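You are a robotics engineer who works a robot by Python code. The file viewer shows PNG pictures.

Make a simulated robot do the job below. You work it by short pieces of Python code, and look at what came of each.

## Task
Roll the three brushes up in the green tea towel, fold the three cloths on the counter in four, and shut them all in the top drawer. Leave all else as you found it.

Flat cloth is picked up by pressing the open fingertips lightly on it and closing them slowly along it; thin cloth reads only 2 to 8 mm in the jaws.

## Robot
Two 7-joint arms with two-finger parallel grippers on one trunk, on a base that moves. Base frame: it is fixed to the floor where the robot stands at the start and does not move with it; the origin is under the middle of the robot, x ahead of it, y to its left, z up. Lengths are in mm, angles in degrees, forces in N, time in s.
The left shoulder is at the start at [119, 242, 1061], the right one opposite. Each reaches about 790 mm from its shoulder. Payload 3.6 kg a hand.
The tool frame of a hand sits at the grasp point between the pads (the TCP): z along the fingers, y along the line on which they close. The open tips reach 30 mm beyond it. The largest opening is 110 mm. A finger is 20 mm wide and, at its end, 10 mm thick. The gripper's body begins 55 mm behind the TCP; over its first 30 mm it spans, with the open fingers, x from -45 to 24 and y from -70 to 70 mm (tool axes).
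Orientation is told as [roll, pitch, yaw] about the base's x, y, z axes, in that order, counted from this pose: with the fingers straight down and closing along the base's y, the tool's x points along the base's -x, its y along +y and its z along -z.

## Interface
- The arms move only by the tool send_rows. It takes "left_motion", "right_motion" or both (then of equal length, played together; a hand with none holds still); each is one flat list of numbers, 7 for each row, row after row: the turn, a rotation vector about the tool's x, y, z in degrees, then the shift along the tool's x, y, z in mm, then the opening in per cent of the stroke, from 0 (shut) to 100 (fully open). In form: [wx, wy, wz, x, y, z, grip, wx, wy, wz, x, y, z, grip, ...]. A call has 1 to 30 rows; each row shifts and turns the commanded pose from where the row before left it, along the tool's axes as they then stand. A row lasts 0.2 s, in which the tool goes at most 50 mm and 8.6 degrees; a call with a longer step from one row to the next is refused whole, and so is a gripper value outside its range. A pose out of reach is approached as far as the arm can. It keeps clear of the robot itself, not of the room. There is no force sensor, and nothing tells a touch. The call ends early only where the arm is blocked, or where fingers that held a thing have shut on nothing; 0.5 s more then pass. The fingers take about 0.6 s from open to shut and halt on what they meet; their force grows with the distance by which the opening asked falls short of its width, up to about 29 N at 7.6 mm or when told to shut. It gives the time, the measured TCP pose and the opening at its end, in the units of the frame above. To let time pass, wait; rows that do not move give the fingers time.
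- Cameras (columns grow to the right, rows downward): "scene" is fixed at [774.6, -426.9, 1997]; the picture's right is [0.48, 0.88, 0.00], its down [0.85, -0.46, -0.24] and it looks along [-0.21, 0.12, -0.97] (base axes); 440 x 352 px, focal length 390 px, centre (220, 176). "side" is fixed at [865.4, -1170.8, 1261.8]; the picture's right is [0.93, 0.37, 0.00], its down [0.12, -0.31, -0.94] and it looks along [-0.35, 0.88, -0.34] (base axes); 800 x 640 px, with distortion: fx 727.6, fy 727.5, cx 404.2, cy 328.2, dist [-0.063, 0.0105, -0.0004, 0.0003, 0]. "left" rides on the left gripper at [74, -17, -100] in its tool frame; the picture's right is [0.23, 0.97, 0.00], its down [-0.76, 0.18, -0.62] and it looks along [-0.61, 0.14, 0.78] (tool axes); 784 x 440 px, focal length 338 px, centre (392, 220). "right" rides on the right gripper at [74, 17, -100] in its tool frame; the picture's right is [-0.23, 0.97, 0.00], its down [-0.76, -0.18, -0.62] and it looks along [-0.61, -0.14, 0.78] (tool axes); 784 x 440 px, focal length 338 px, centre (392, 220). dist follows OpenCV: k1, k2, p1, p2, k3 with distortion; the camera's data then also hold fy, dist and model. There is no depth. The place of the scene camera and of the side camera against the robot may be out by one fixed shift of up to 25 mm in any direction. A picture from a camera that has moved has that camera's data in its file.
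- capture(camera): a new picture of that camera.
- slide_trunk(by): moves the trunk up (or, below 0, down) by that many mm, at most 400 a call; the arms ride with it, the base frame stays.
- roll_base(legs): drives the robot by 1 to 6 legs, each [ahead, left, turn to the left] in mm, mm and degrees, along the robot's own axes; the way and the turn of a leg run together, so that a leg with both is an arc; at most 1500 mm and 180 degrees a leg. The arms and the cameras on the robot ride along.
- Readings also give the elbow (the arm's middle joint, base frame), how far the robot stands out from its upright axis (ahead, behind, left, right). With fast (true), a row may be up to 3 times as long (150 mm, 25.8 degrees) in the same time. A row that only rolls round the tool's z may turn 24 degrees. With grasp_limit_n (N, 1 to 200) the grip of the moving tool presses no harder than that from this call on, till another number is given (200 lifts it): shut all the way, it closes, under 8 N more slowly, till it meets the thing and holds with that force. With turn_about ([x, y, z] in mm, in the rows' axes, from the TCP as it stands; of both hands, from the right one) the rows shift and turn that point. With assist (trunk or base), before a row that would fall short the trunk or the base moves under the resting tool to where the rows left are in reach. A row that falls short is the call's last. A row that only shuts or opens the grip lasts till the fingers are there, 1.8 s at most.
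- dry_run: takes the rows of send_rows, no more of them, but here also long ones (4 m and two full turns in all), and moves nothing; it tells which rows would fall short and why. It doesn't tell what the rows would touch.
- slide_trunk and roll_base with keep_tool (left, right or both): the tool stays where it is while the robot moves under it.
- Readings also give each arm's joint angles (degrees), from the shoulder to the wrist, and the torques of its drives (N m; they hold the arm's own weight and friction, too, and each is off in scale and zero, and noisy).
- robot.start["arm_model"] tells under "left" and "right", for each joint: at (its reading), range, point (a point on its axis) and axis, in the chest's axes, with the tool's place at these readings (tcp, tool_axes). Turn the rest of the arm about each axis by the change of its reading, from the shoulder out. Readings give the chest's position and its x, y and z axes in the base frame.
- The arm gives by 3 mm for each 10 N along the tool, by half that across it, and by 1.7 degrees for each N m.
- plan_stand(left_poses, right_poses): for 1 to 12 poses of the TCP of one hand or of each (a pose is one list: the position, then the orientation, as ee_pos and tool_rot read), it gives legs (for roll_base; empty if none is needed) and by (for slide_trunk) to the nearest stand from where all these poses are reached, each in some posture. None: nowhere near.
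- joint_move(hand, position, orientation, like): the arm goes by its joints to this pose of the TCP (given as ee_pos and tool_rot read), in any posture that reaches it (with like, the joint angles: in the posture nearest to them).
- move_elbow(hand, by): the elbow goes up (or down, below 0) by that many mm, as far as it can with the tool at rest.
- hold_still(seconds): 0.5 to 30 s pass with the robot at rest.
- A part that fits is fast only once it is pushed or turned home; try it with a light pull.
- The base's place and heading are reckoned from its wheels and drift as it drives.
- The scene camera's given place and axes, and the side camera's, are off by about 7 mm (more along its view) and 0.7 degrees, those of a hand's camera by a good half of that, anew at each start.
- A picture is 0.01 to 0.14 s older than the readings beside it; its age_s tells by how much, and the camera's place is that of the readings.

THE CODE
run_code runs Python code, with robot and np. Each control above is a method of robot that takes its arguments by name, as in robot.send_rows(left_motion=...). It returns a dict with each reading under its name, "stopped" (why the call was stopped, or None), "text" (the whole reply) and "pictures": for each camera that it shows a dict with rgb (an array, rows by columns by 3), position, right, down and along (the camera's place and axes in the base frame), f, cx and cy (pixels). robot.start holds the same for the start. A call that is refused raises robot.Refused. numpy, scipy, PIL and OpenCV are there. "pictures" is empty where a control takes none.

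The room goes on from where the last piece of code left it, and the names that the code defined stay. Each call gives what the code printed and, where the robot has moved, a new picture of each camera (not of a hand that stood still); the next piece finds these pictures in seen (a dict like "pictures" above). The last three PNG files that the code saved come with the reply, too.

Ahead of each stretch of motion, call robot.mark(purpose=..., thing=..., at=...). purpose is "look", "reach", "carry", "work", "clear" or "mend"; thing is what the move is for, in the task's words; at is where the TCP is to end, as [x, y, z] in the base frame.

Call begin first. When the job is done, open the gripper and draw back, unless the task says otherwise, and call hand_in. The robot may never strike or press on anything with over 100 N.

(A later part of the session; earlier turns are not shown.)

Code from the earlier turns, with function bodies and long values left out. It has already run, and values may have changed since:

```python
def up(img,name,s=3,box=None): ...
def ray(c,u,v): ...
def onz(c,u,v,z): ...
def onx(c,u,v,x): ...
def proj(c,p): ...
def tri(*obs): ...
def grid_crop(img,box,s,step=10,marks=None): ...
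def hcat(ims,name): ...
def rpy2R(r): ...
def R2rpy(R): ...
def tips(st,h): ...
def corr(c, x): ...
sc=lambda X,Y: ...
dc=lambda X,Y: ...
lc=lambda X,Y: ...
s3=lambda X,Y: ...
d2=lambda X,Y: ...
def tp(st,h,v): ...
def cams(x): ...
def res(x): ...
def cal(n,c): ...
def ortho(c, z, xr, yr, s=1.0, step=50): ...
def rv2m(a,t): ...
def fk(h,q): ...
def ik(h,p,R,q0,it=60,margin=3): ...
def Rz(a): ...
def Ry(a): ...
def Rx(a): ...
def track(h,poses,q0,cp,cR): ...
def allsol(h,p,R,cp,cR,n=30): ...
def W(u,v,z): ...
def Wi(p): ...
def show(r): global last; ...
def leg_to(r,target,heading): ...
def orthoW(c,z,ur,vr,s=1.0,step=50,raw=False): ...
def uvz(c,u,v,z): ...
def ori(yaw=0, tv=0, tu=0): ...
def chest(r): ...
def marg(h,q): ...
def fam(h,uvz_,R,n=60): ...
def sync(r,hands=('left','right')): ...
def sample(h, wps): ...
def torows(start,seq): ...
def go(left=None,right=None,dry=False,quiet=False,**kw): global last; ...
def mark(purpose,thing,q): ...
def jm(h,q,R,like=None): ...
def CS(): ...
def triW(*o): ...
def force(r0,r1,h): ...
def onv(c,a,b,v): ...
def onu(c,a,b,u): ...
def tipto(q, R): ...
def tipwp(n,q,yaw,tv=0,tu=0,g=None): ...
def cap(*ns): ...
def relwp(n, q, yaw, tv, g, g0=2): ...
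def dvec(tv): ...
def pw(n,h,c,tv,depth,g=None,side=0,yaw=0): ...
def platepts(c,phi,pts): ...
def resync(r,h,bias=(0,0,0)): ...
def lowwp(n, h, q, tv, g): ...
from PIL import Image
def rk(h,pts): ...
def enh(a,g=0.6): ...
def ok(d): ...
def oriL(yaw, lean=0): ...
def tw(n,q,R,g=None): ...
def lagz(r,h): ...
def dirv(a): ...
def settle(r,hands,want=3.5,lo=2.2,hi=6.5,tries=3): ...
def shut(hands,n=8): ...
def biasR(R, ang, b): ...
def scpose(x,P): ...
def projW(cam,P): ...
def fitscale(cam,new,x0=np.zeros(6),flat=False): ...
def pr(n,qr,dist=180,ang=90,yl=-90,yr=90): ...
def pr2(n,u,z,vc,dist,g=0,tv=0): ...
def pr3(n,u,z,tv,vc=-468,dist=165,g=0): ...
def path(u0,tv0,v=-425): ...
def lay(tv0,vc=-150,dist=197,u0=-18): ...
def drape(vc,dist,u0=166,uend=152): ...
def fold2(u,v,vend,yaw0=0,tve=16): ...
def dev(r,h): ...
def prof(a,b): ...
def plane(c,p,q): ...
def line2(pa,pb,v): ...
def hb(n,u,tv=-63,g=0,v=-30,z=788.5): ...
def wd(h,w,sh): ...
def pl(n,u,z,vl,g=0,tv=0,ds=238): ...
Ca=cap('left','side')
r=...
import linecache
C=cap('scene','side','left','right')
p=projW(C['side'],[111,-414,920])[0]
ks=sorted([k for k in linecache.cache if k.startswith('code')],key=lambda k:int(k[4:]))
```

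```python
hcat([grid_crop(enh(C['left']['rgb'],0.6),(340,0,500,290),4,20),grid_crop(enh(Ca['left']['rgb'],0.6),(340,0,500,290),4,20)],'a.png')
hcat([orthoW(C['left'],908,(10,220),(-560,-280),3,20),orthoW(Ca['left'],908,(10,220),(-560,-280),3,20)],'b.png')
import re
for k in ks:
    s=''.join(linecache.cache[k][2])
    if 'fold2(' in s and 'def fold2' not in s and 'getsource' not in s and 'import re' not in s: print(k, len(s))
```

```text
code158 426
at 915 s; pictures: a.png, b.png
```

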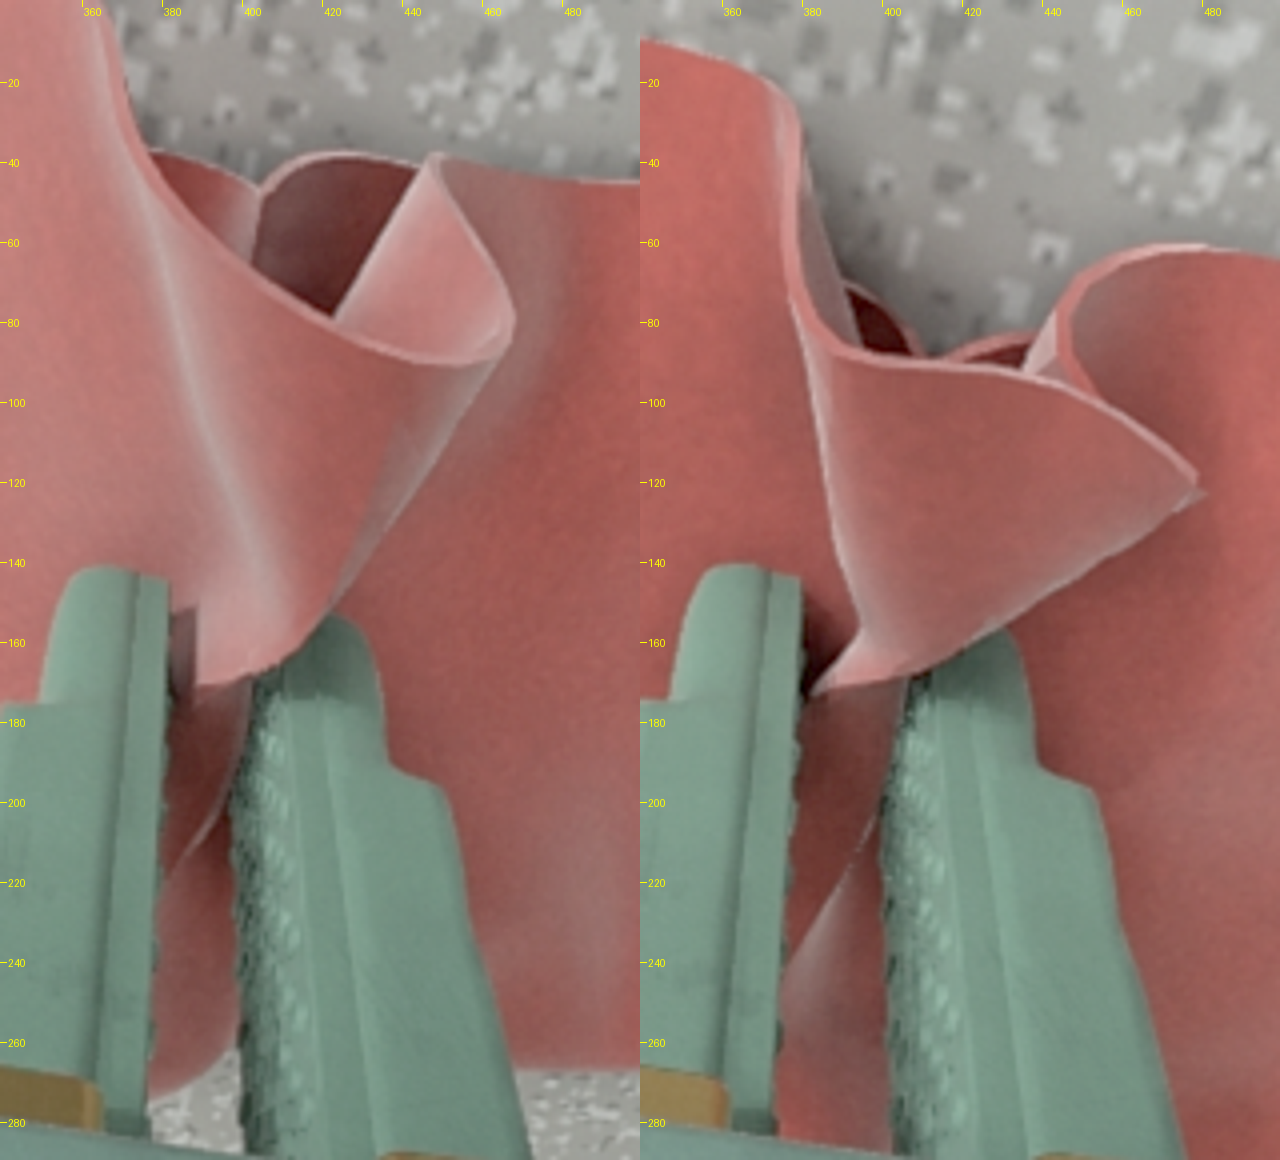

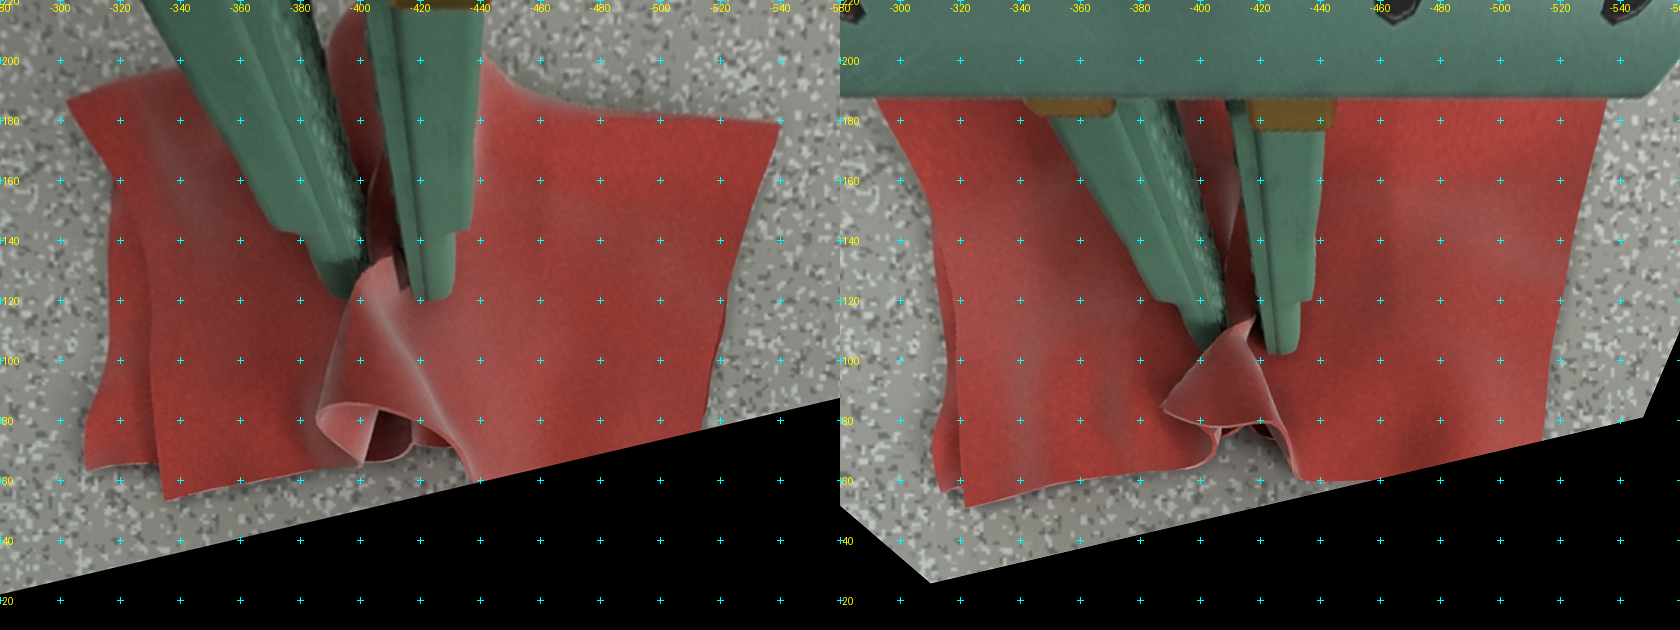

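```python
mark('mend','red cloth',(111,-414,932))
RL=biasR(ori(0),-90,0.3)
r=go(left=[tw(3,(111,-413.5,915),RL,0),tw(2,(111,-413.5,905),RL,0),tw(2,(111,-413.5,902.5),RL,20),tw(5,(111,-413.5,901.5),RL,63),(1,None,None,63)])
print(dev(r,'left').round(2))
C=cap('left','side')
hcat([Image.fromarray(enh(C['left']['rgb'],0.7)),grid_crop(enh(C['side']['rgb'],0.7),(330,300,540,450),4,50)],'a.png')
orthoW(C['left'],908,(10,220),(-570,-260),4,20).save('b.png')
```

```text
t 917.7 stopped None
left uvz [ 111.6 -415.1  937.6] rot [ 0.1 -0.4 -4. ] grip 61.6 q [  96.3   16.4 -122.7   94.2  108.   -67.9   96.2] tq [8.25, -0.56, 1.9, -0.99, 0.03, -0.1, -0.1]
right uvz [ 118.3 -684.9 1050.6] rot [-0.1  0.  85.5] grip 40.5 q [  91.7   44.3  -95.1  107.9  117.5 -101.2    5.6] tq [13.42, 0.98, 6.94, 0.39, 0.03, -0.01, 0.04]
left lag [ 0.6 -1.5  6.1] 0.5
[-0.2 -0.4  0.3]
at 918 s; pictures: scene, left, side, a.png, b.png
```

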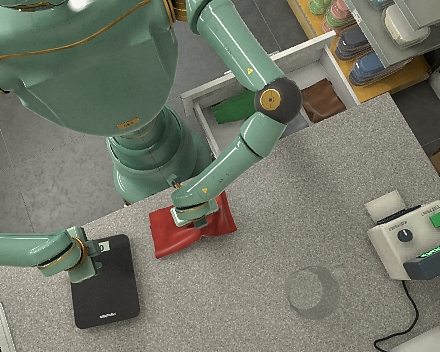

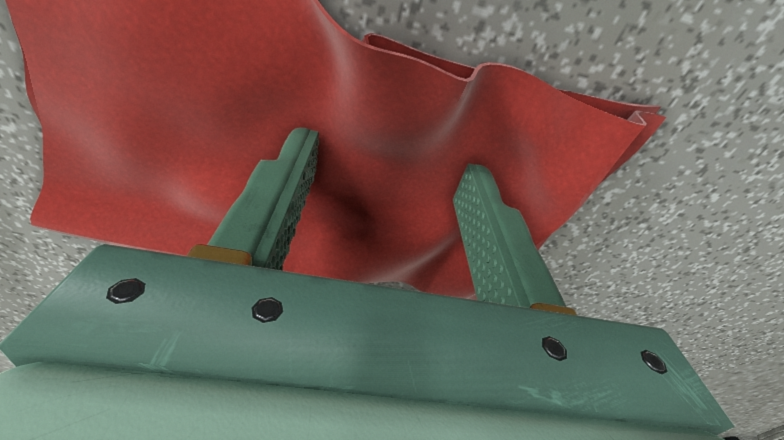

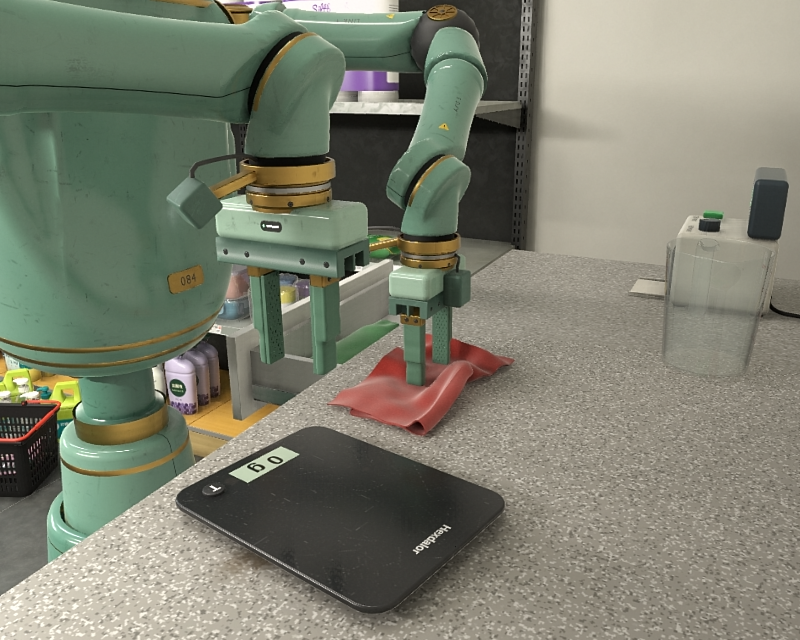

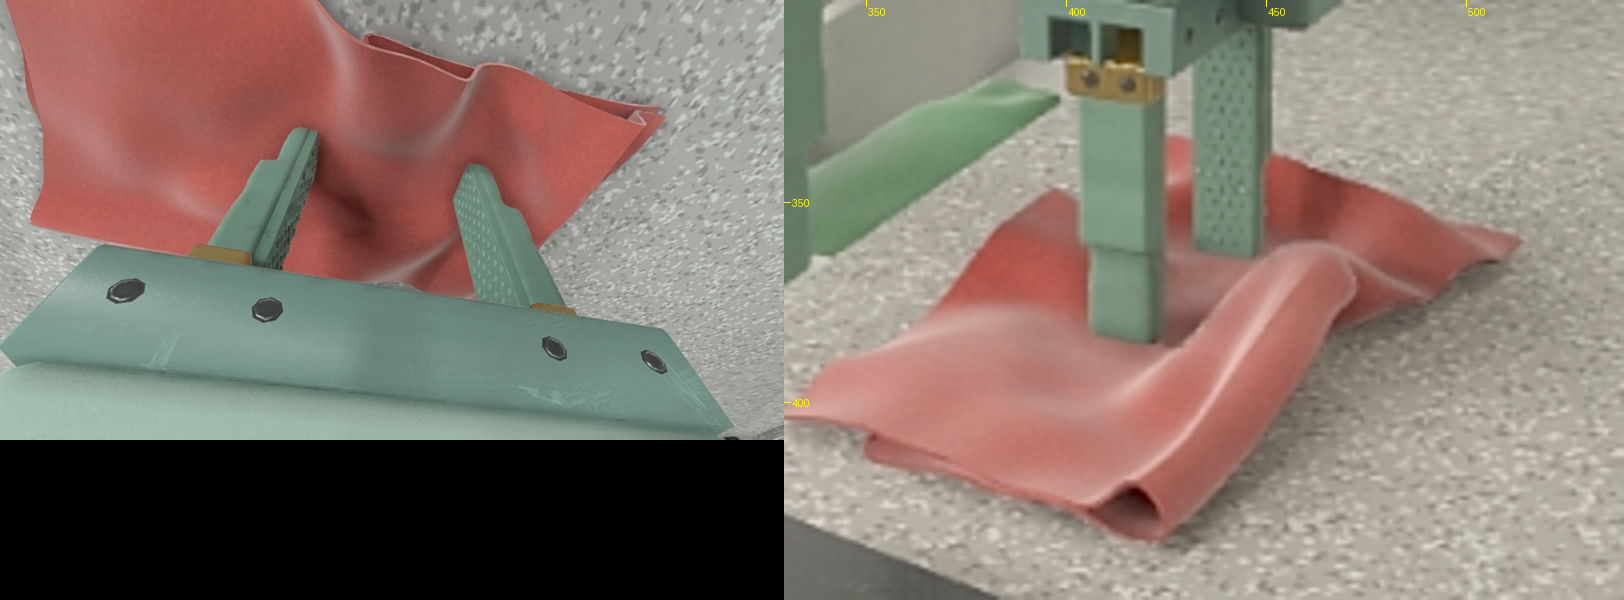

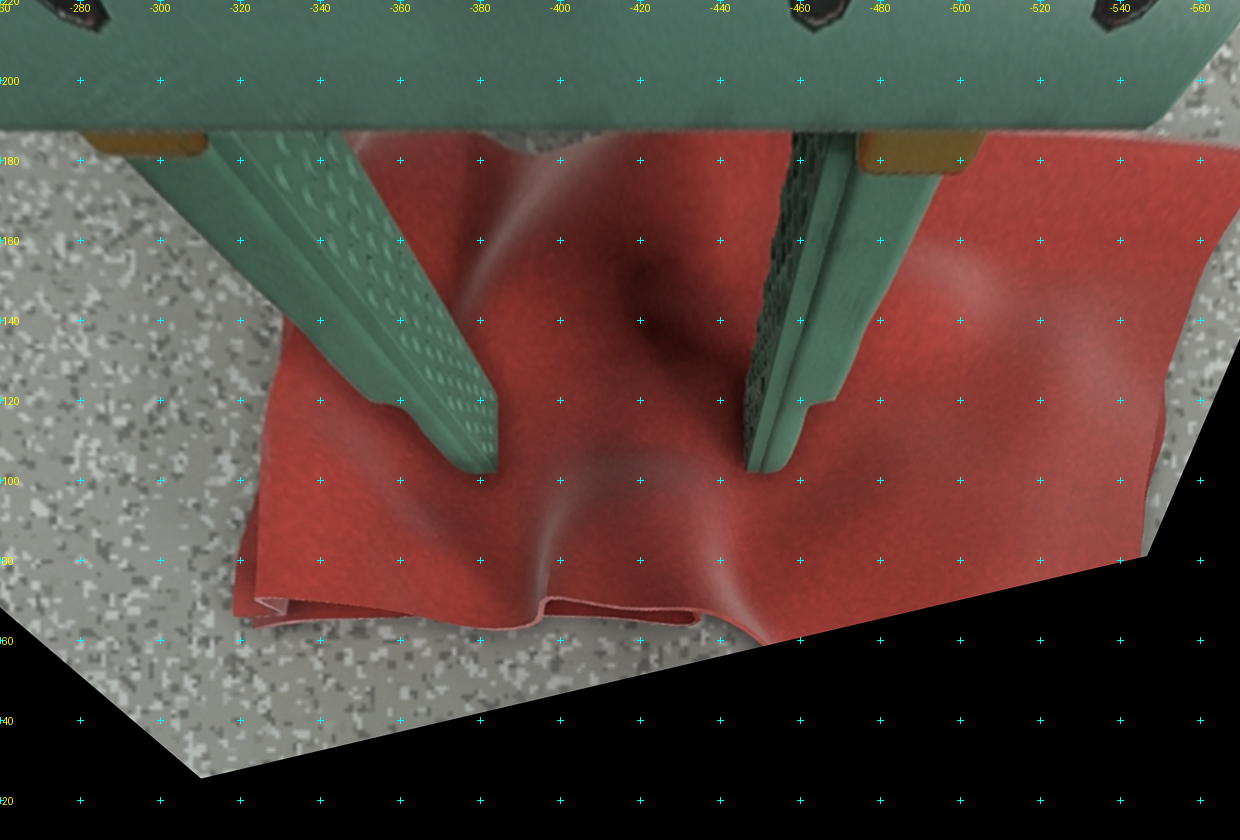

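```python
mark('mend','red cloth',(111,-420,1010))
r=go(left=[tipwp(2,(111,-414,925),0,0,0,63),tipwp(3,(105,-420,985),0,0,0,54)])
C=cap('left','side','scene')
hcat([grid_crop(enh(C['side']['rgb'],0.7),(320,310,540,450),5,50),orthoW(C['scene'],908,(-20,240),(-600,-260),2)],'a.png')
orthoW(C['left'],908,(0,220),(-600,-260),4,20).save('b.png')
```

```text
t 919.3 stopped None
left uvz [ 104.8 -420.6 1015.1] rot [-0.2 -0.1 -4.5] grip 54.3 q [ 106.    18.5 -119.5  101.2  117.4  -73.9   98.4] tq [13.61, 0.83, 6.41, -1.43, 0.03, 0.01, -0.15]
right uvz [ 119.3 -684.8 1050.3] rot [-0.1  0.  85.5] grip 40.5 q [  91.8   44.3  -95.1  107.9  117.5 -101.3    5.7] tq [13.69, 0.28, 7.01, 0.44, 0.03, 0.01, 0.05]
left lag [-0.2 -0.6  0.1] 0.3
at 919 s; pictures: scene, left, side, a.png, b.png
```

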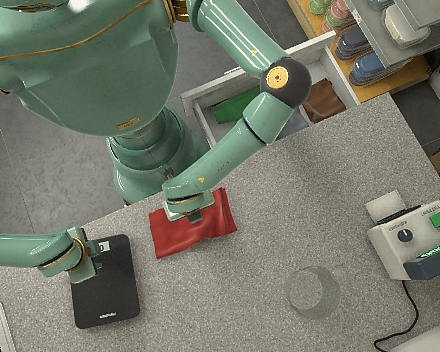

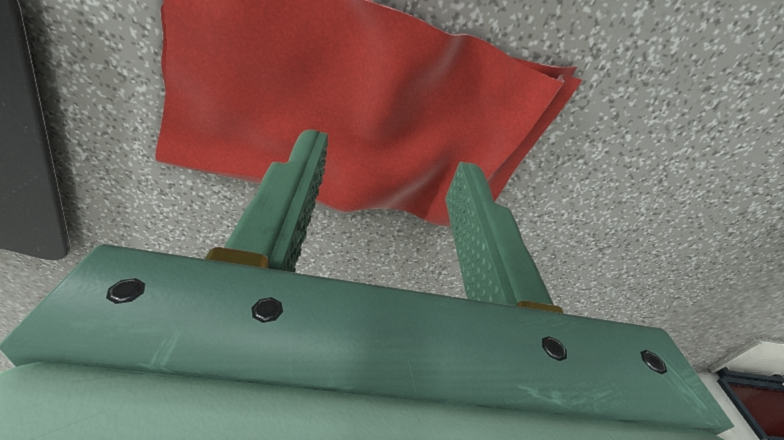

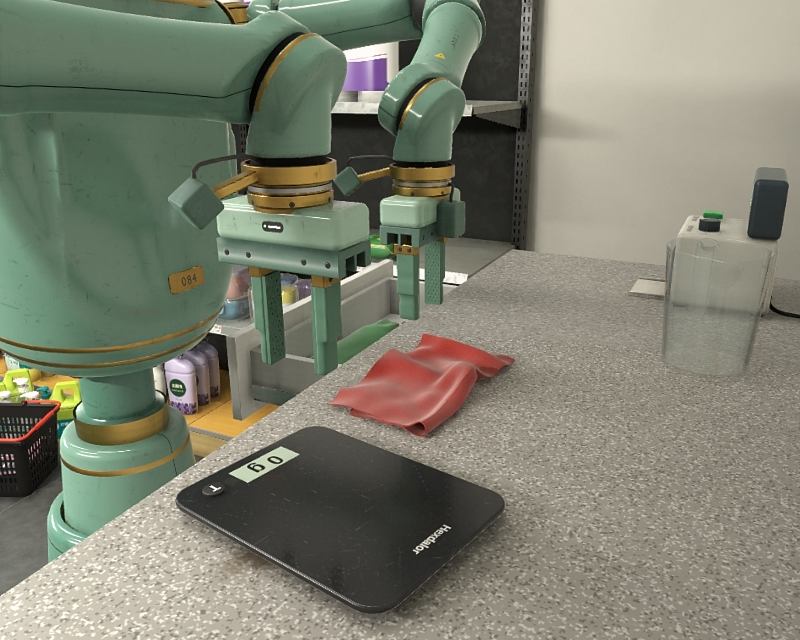

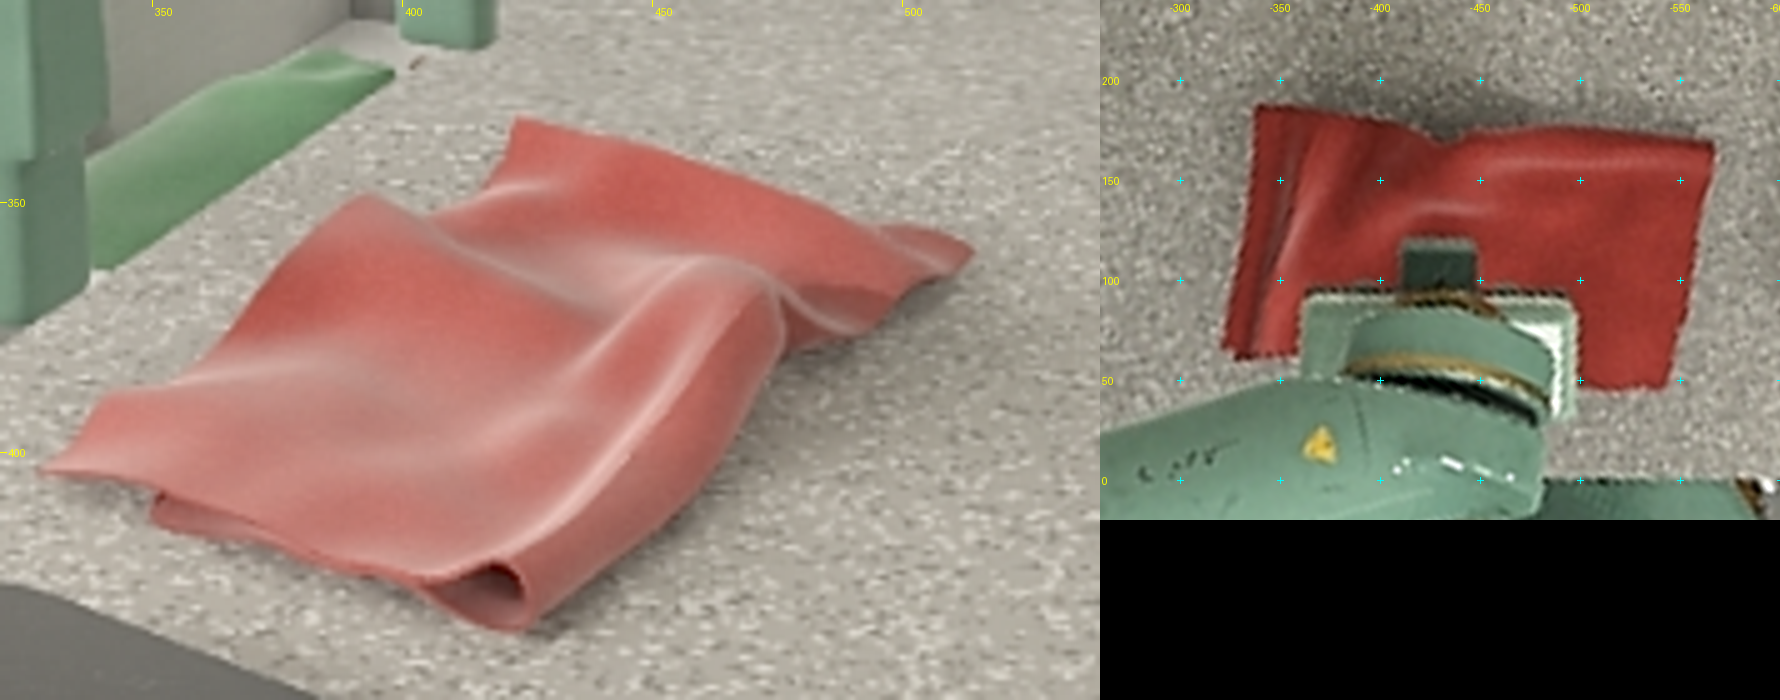

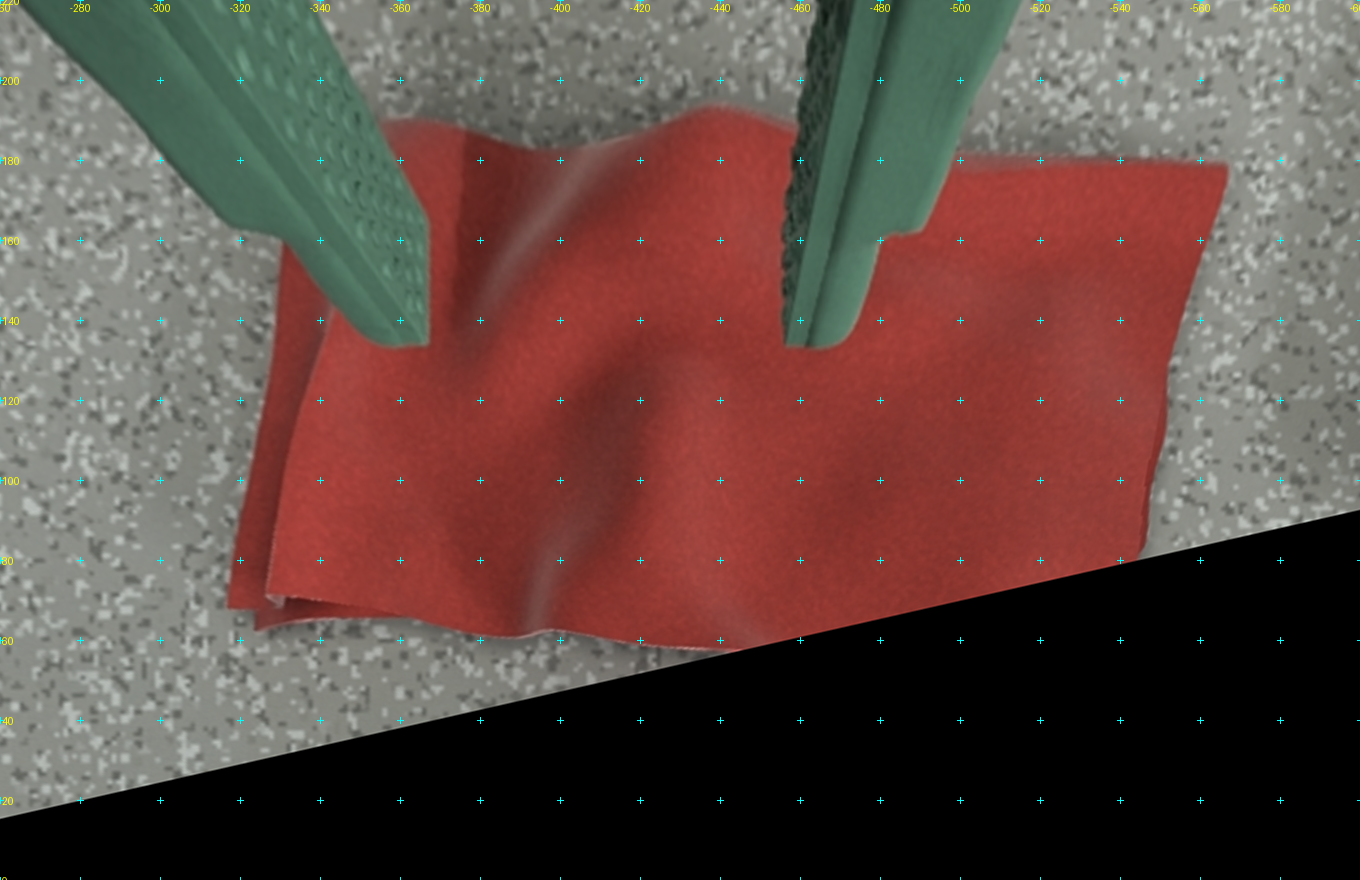

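```python
mark('reach','red cloth',(108,-423,932))
RL=biasR(ori(-6),-96,0.2)
r=go(left=[tw(3,(108,-422,930),RL,54),tw(2,(108,-422,901.5),RL,54)])
dv=dev(r,'left');print(dv.round(2).tolist())
if 4<lagz(r,'left')<7.5 and abs(dv[0])<0.45:
    r=go(left=[(5,None,None,24)])
C=cap('left','side')
hcat([grid_crop(enh(C['left']['rgb'],0.6),(300,0,520,295),3.5,20),grid_crop(enh(C['side']['rgb'],0.7),(320,300,540,450),4,50)],'a.png')
orthoW(C['left'],908,(10,220),(-570,-260),4,20).save('b.png')
```

```text
t 920.8 stopped None
left uvz [ 108.8 -423.3  937.6] rot [  0.1   0.  -10.3] grip 54.0 q [  96.2   15.1 -122.4   93.7  108.7  -68.3   90.6] tq [8.61, -0.2, 2.62, -0.33, -0.08, 0.38, -0.1]
right uvz [ 118.3 -684.8 1050.5] rot [-0.1  0.  85.5] grip 40.5 q [  91.8   44.3  -95.1  107.9  117.5 -101.3    5.7] tq [13.34, 0.48, 6.79, 0.35, 0.04, 0.0, 0.0]
left lag [ 0.8 -1.2  6.1] 0.1
[-0.1, 0.01, -0.02]
t 922.1 stopped None
left uvz [ 108.7 -424.6  937.5] rot [  0.    0.1 -10.2] grip 23.8 q [  96.1   15.  -122.3   93.6  108.9  -68.3   90.6] tq [8.28, 1.26, 1.45, -1.33, -0.15, -0.23, -0.13]
right uvz [ 118.4 -685.3 1050.6] rot [-0.1  0.  85.5] grip 40.5 q [  91.8   44.3  -95.1  107.9  117.6 -101.3    5.7] tq [13.55, 0.57, 6.91, 0.6, 0.03, 0.0, 0.02]
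left lag [ 0.7 -2.5  6. ] 0.2
at 922 s; pictures: scene, left, side, a.png, b.png
```

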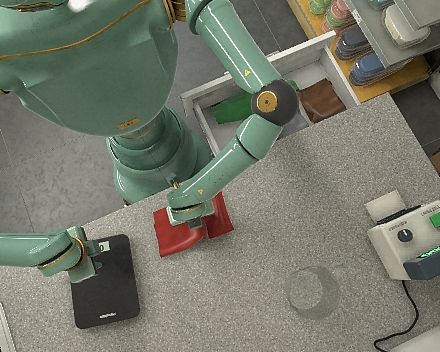

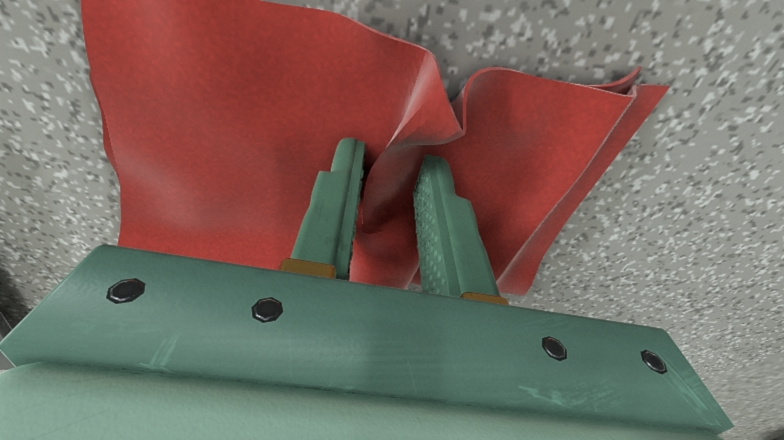

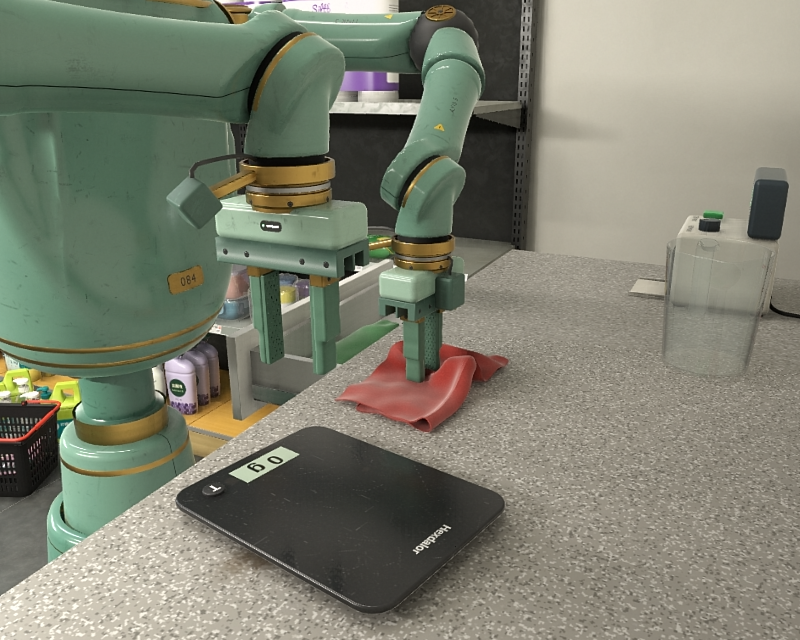

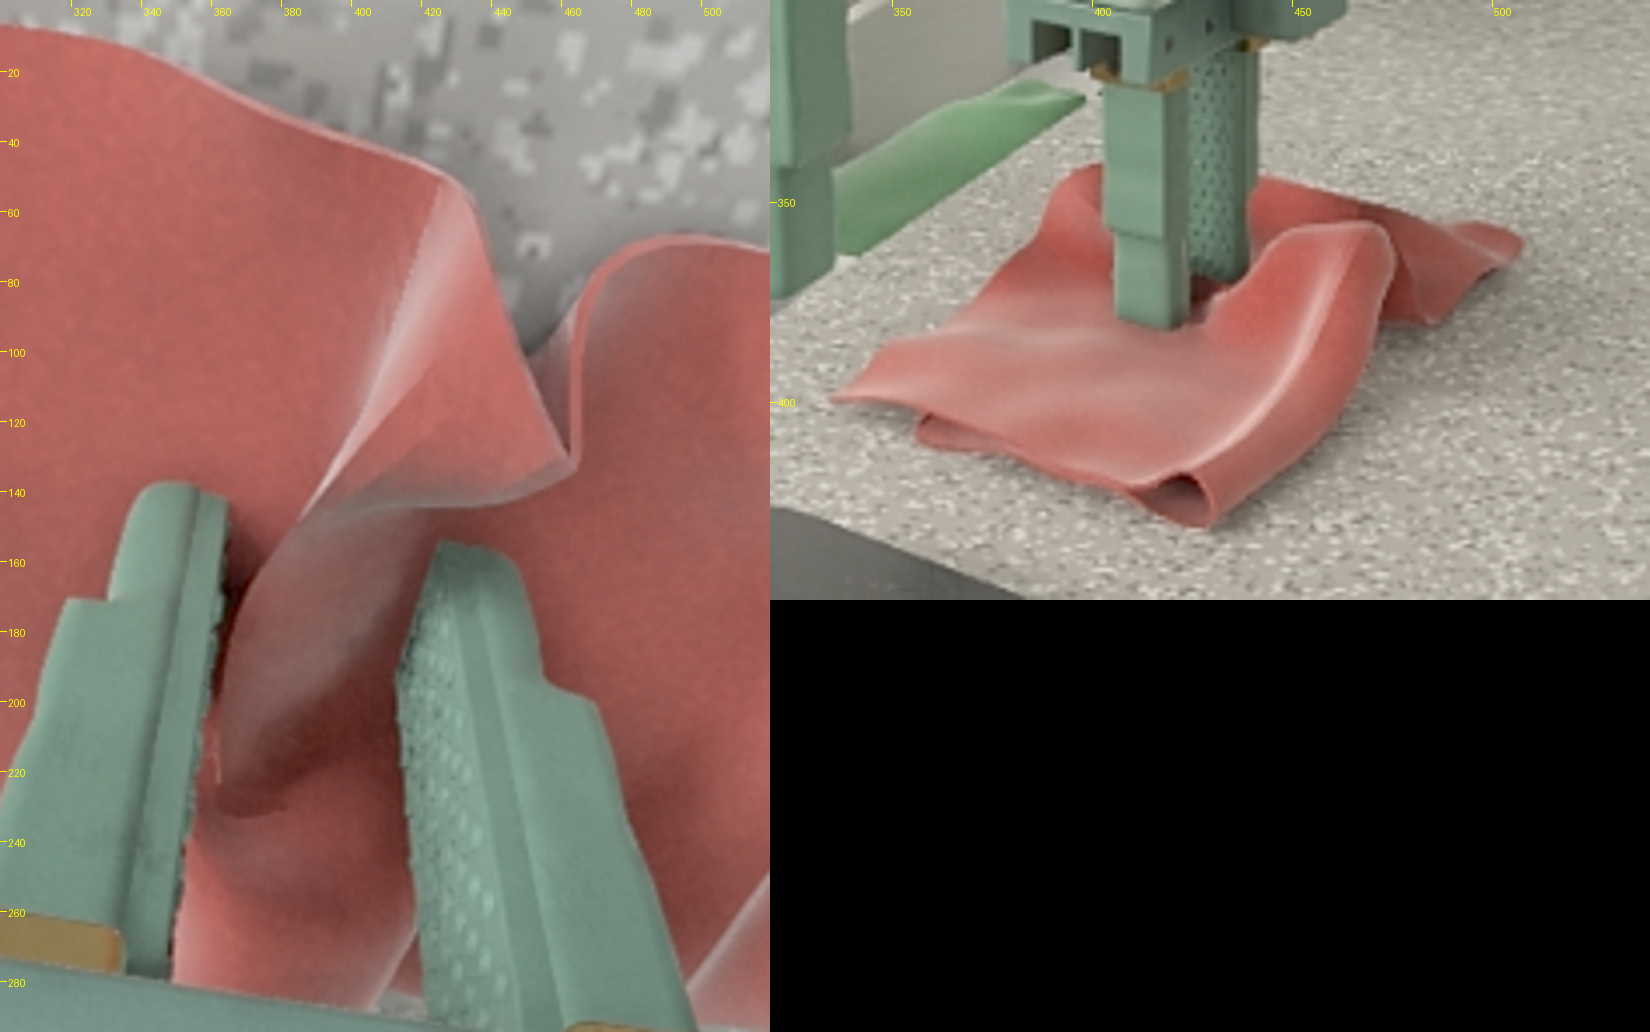

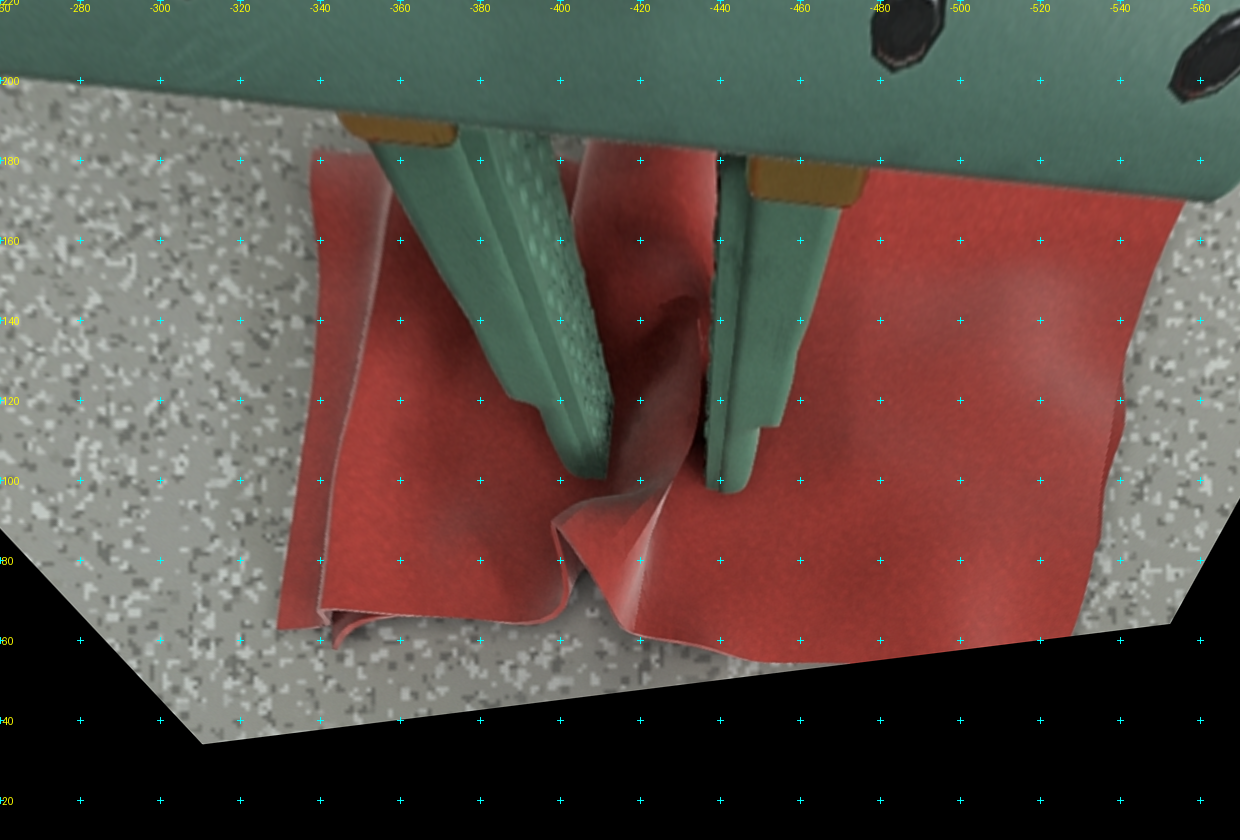

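```python
r=go(left=[(5,None,None,0),(2,None,None,0)],quiet=True);print(r['left_grip_width'])
Ca=cap('left','side')
hcat([grid_crop(enh(Ca['left']['rgb'],0.6),(300,0,520,295),3.5,20),grid_crop(enh(Ca['side']['rgb'],0.7),(320,300,540,450),4,50)],'a.png')
orthoW(Ca['left'],908,(10,220),(-570,-260),4,20).save('b.png')
```

```text
left lag [ 0.5 -3.1  6.7] 0.7
7.6
at 924 s; pictures: scene, left, side, a.png, b.png
```

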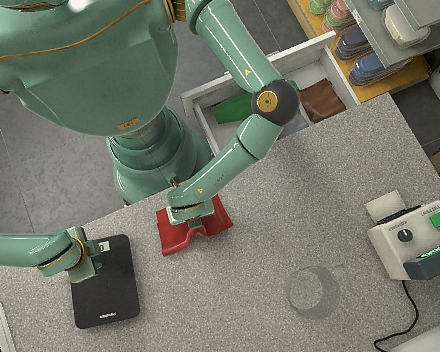

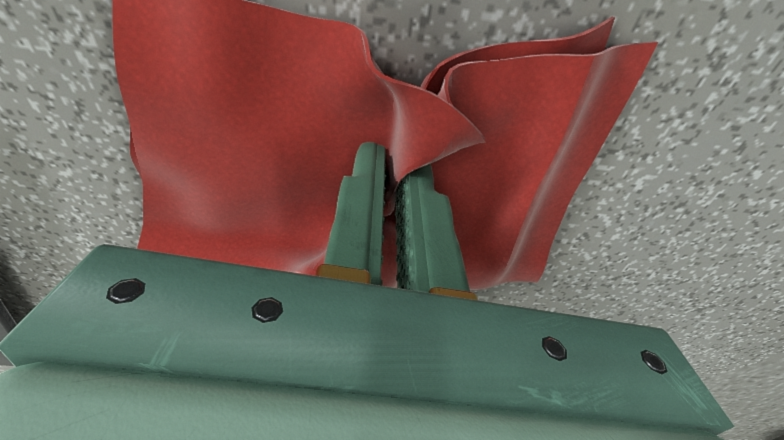

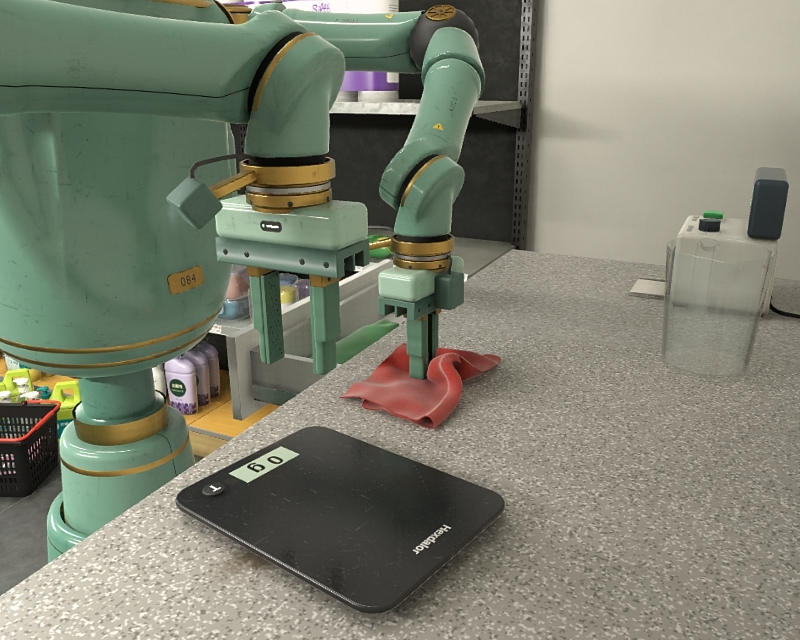

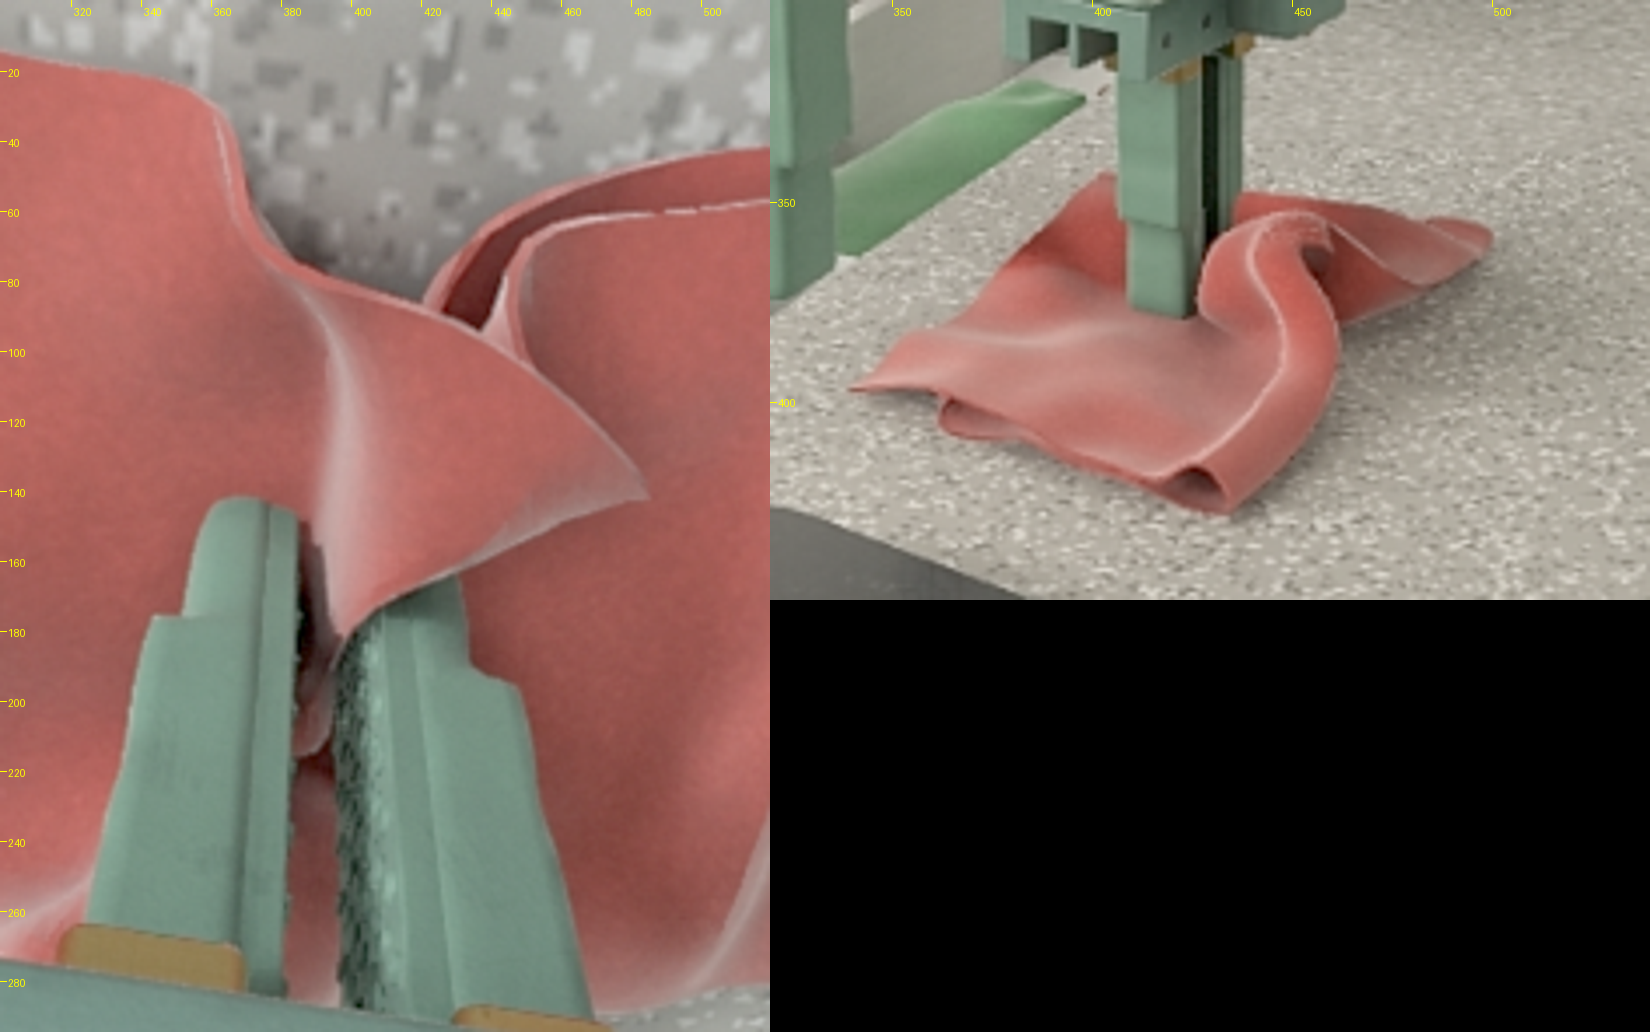

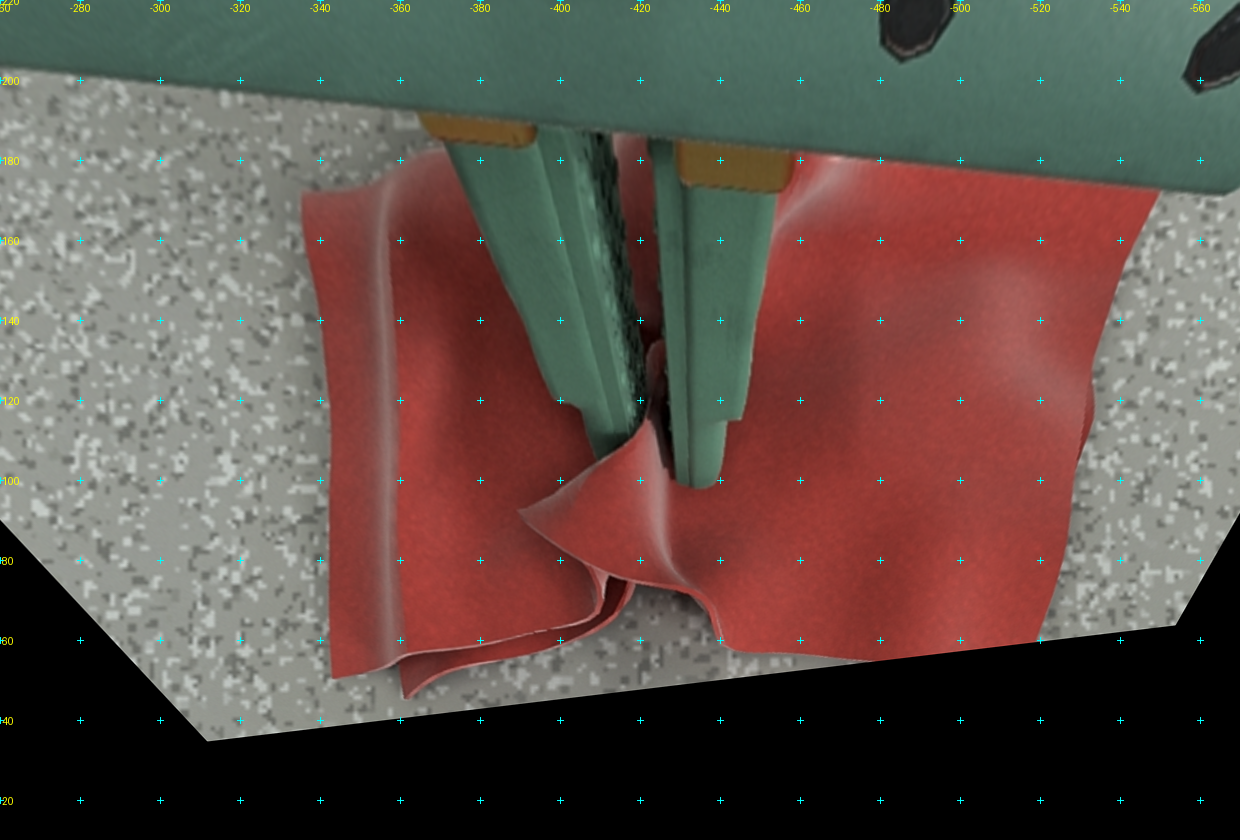

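```python
mark('work','red cloth',(105,-422,1080))
r=go(left=[tipwp(2,(108,-423,914),-6,0,0,0),tipwp(3,(108,-423,956),-6,0,0,0)])
C=cap('left','side')
hcat([Image.fromarray(enh(C['left']['rgb'],0.6)),grid_crop(enh(C['side']['rgb'],0.7),(320,280,540,450),4,50)],'a.png')
orthoW(C['left'],908,(10,220),(-570,-260),4,20).save('b.png')
```

```text
t 925.9 stopped None
left uvz [ 108.  -423.6  986.2] rot [  0.3  -0.3 -10.4] grip 4.1 q [ 102.4   16.8 -120.6   98.5  113.9  -72.1   92.3] tq [13.5, 0.01, 6.19, -1.86, 0.05, 0.05, -0.13]
right uvz [ 119.3 -685.1 1050.4] rot [-0.1  0.  85.5] grip 40.5 q [  91.9   44.4  -95.1  108.   117.6 -101.3    5.7] tq [13.07, 0.14, 6.81, 0.41, 0.0, 0.01, 0.05]
left lag [ 0.  -0.6  0.2] 0.4
at 926 s; pictures: scene, left, side, a.png, b.png
```

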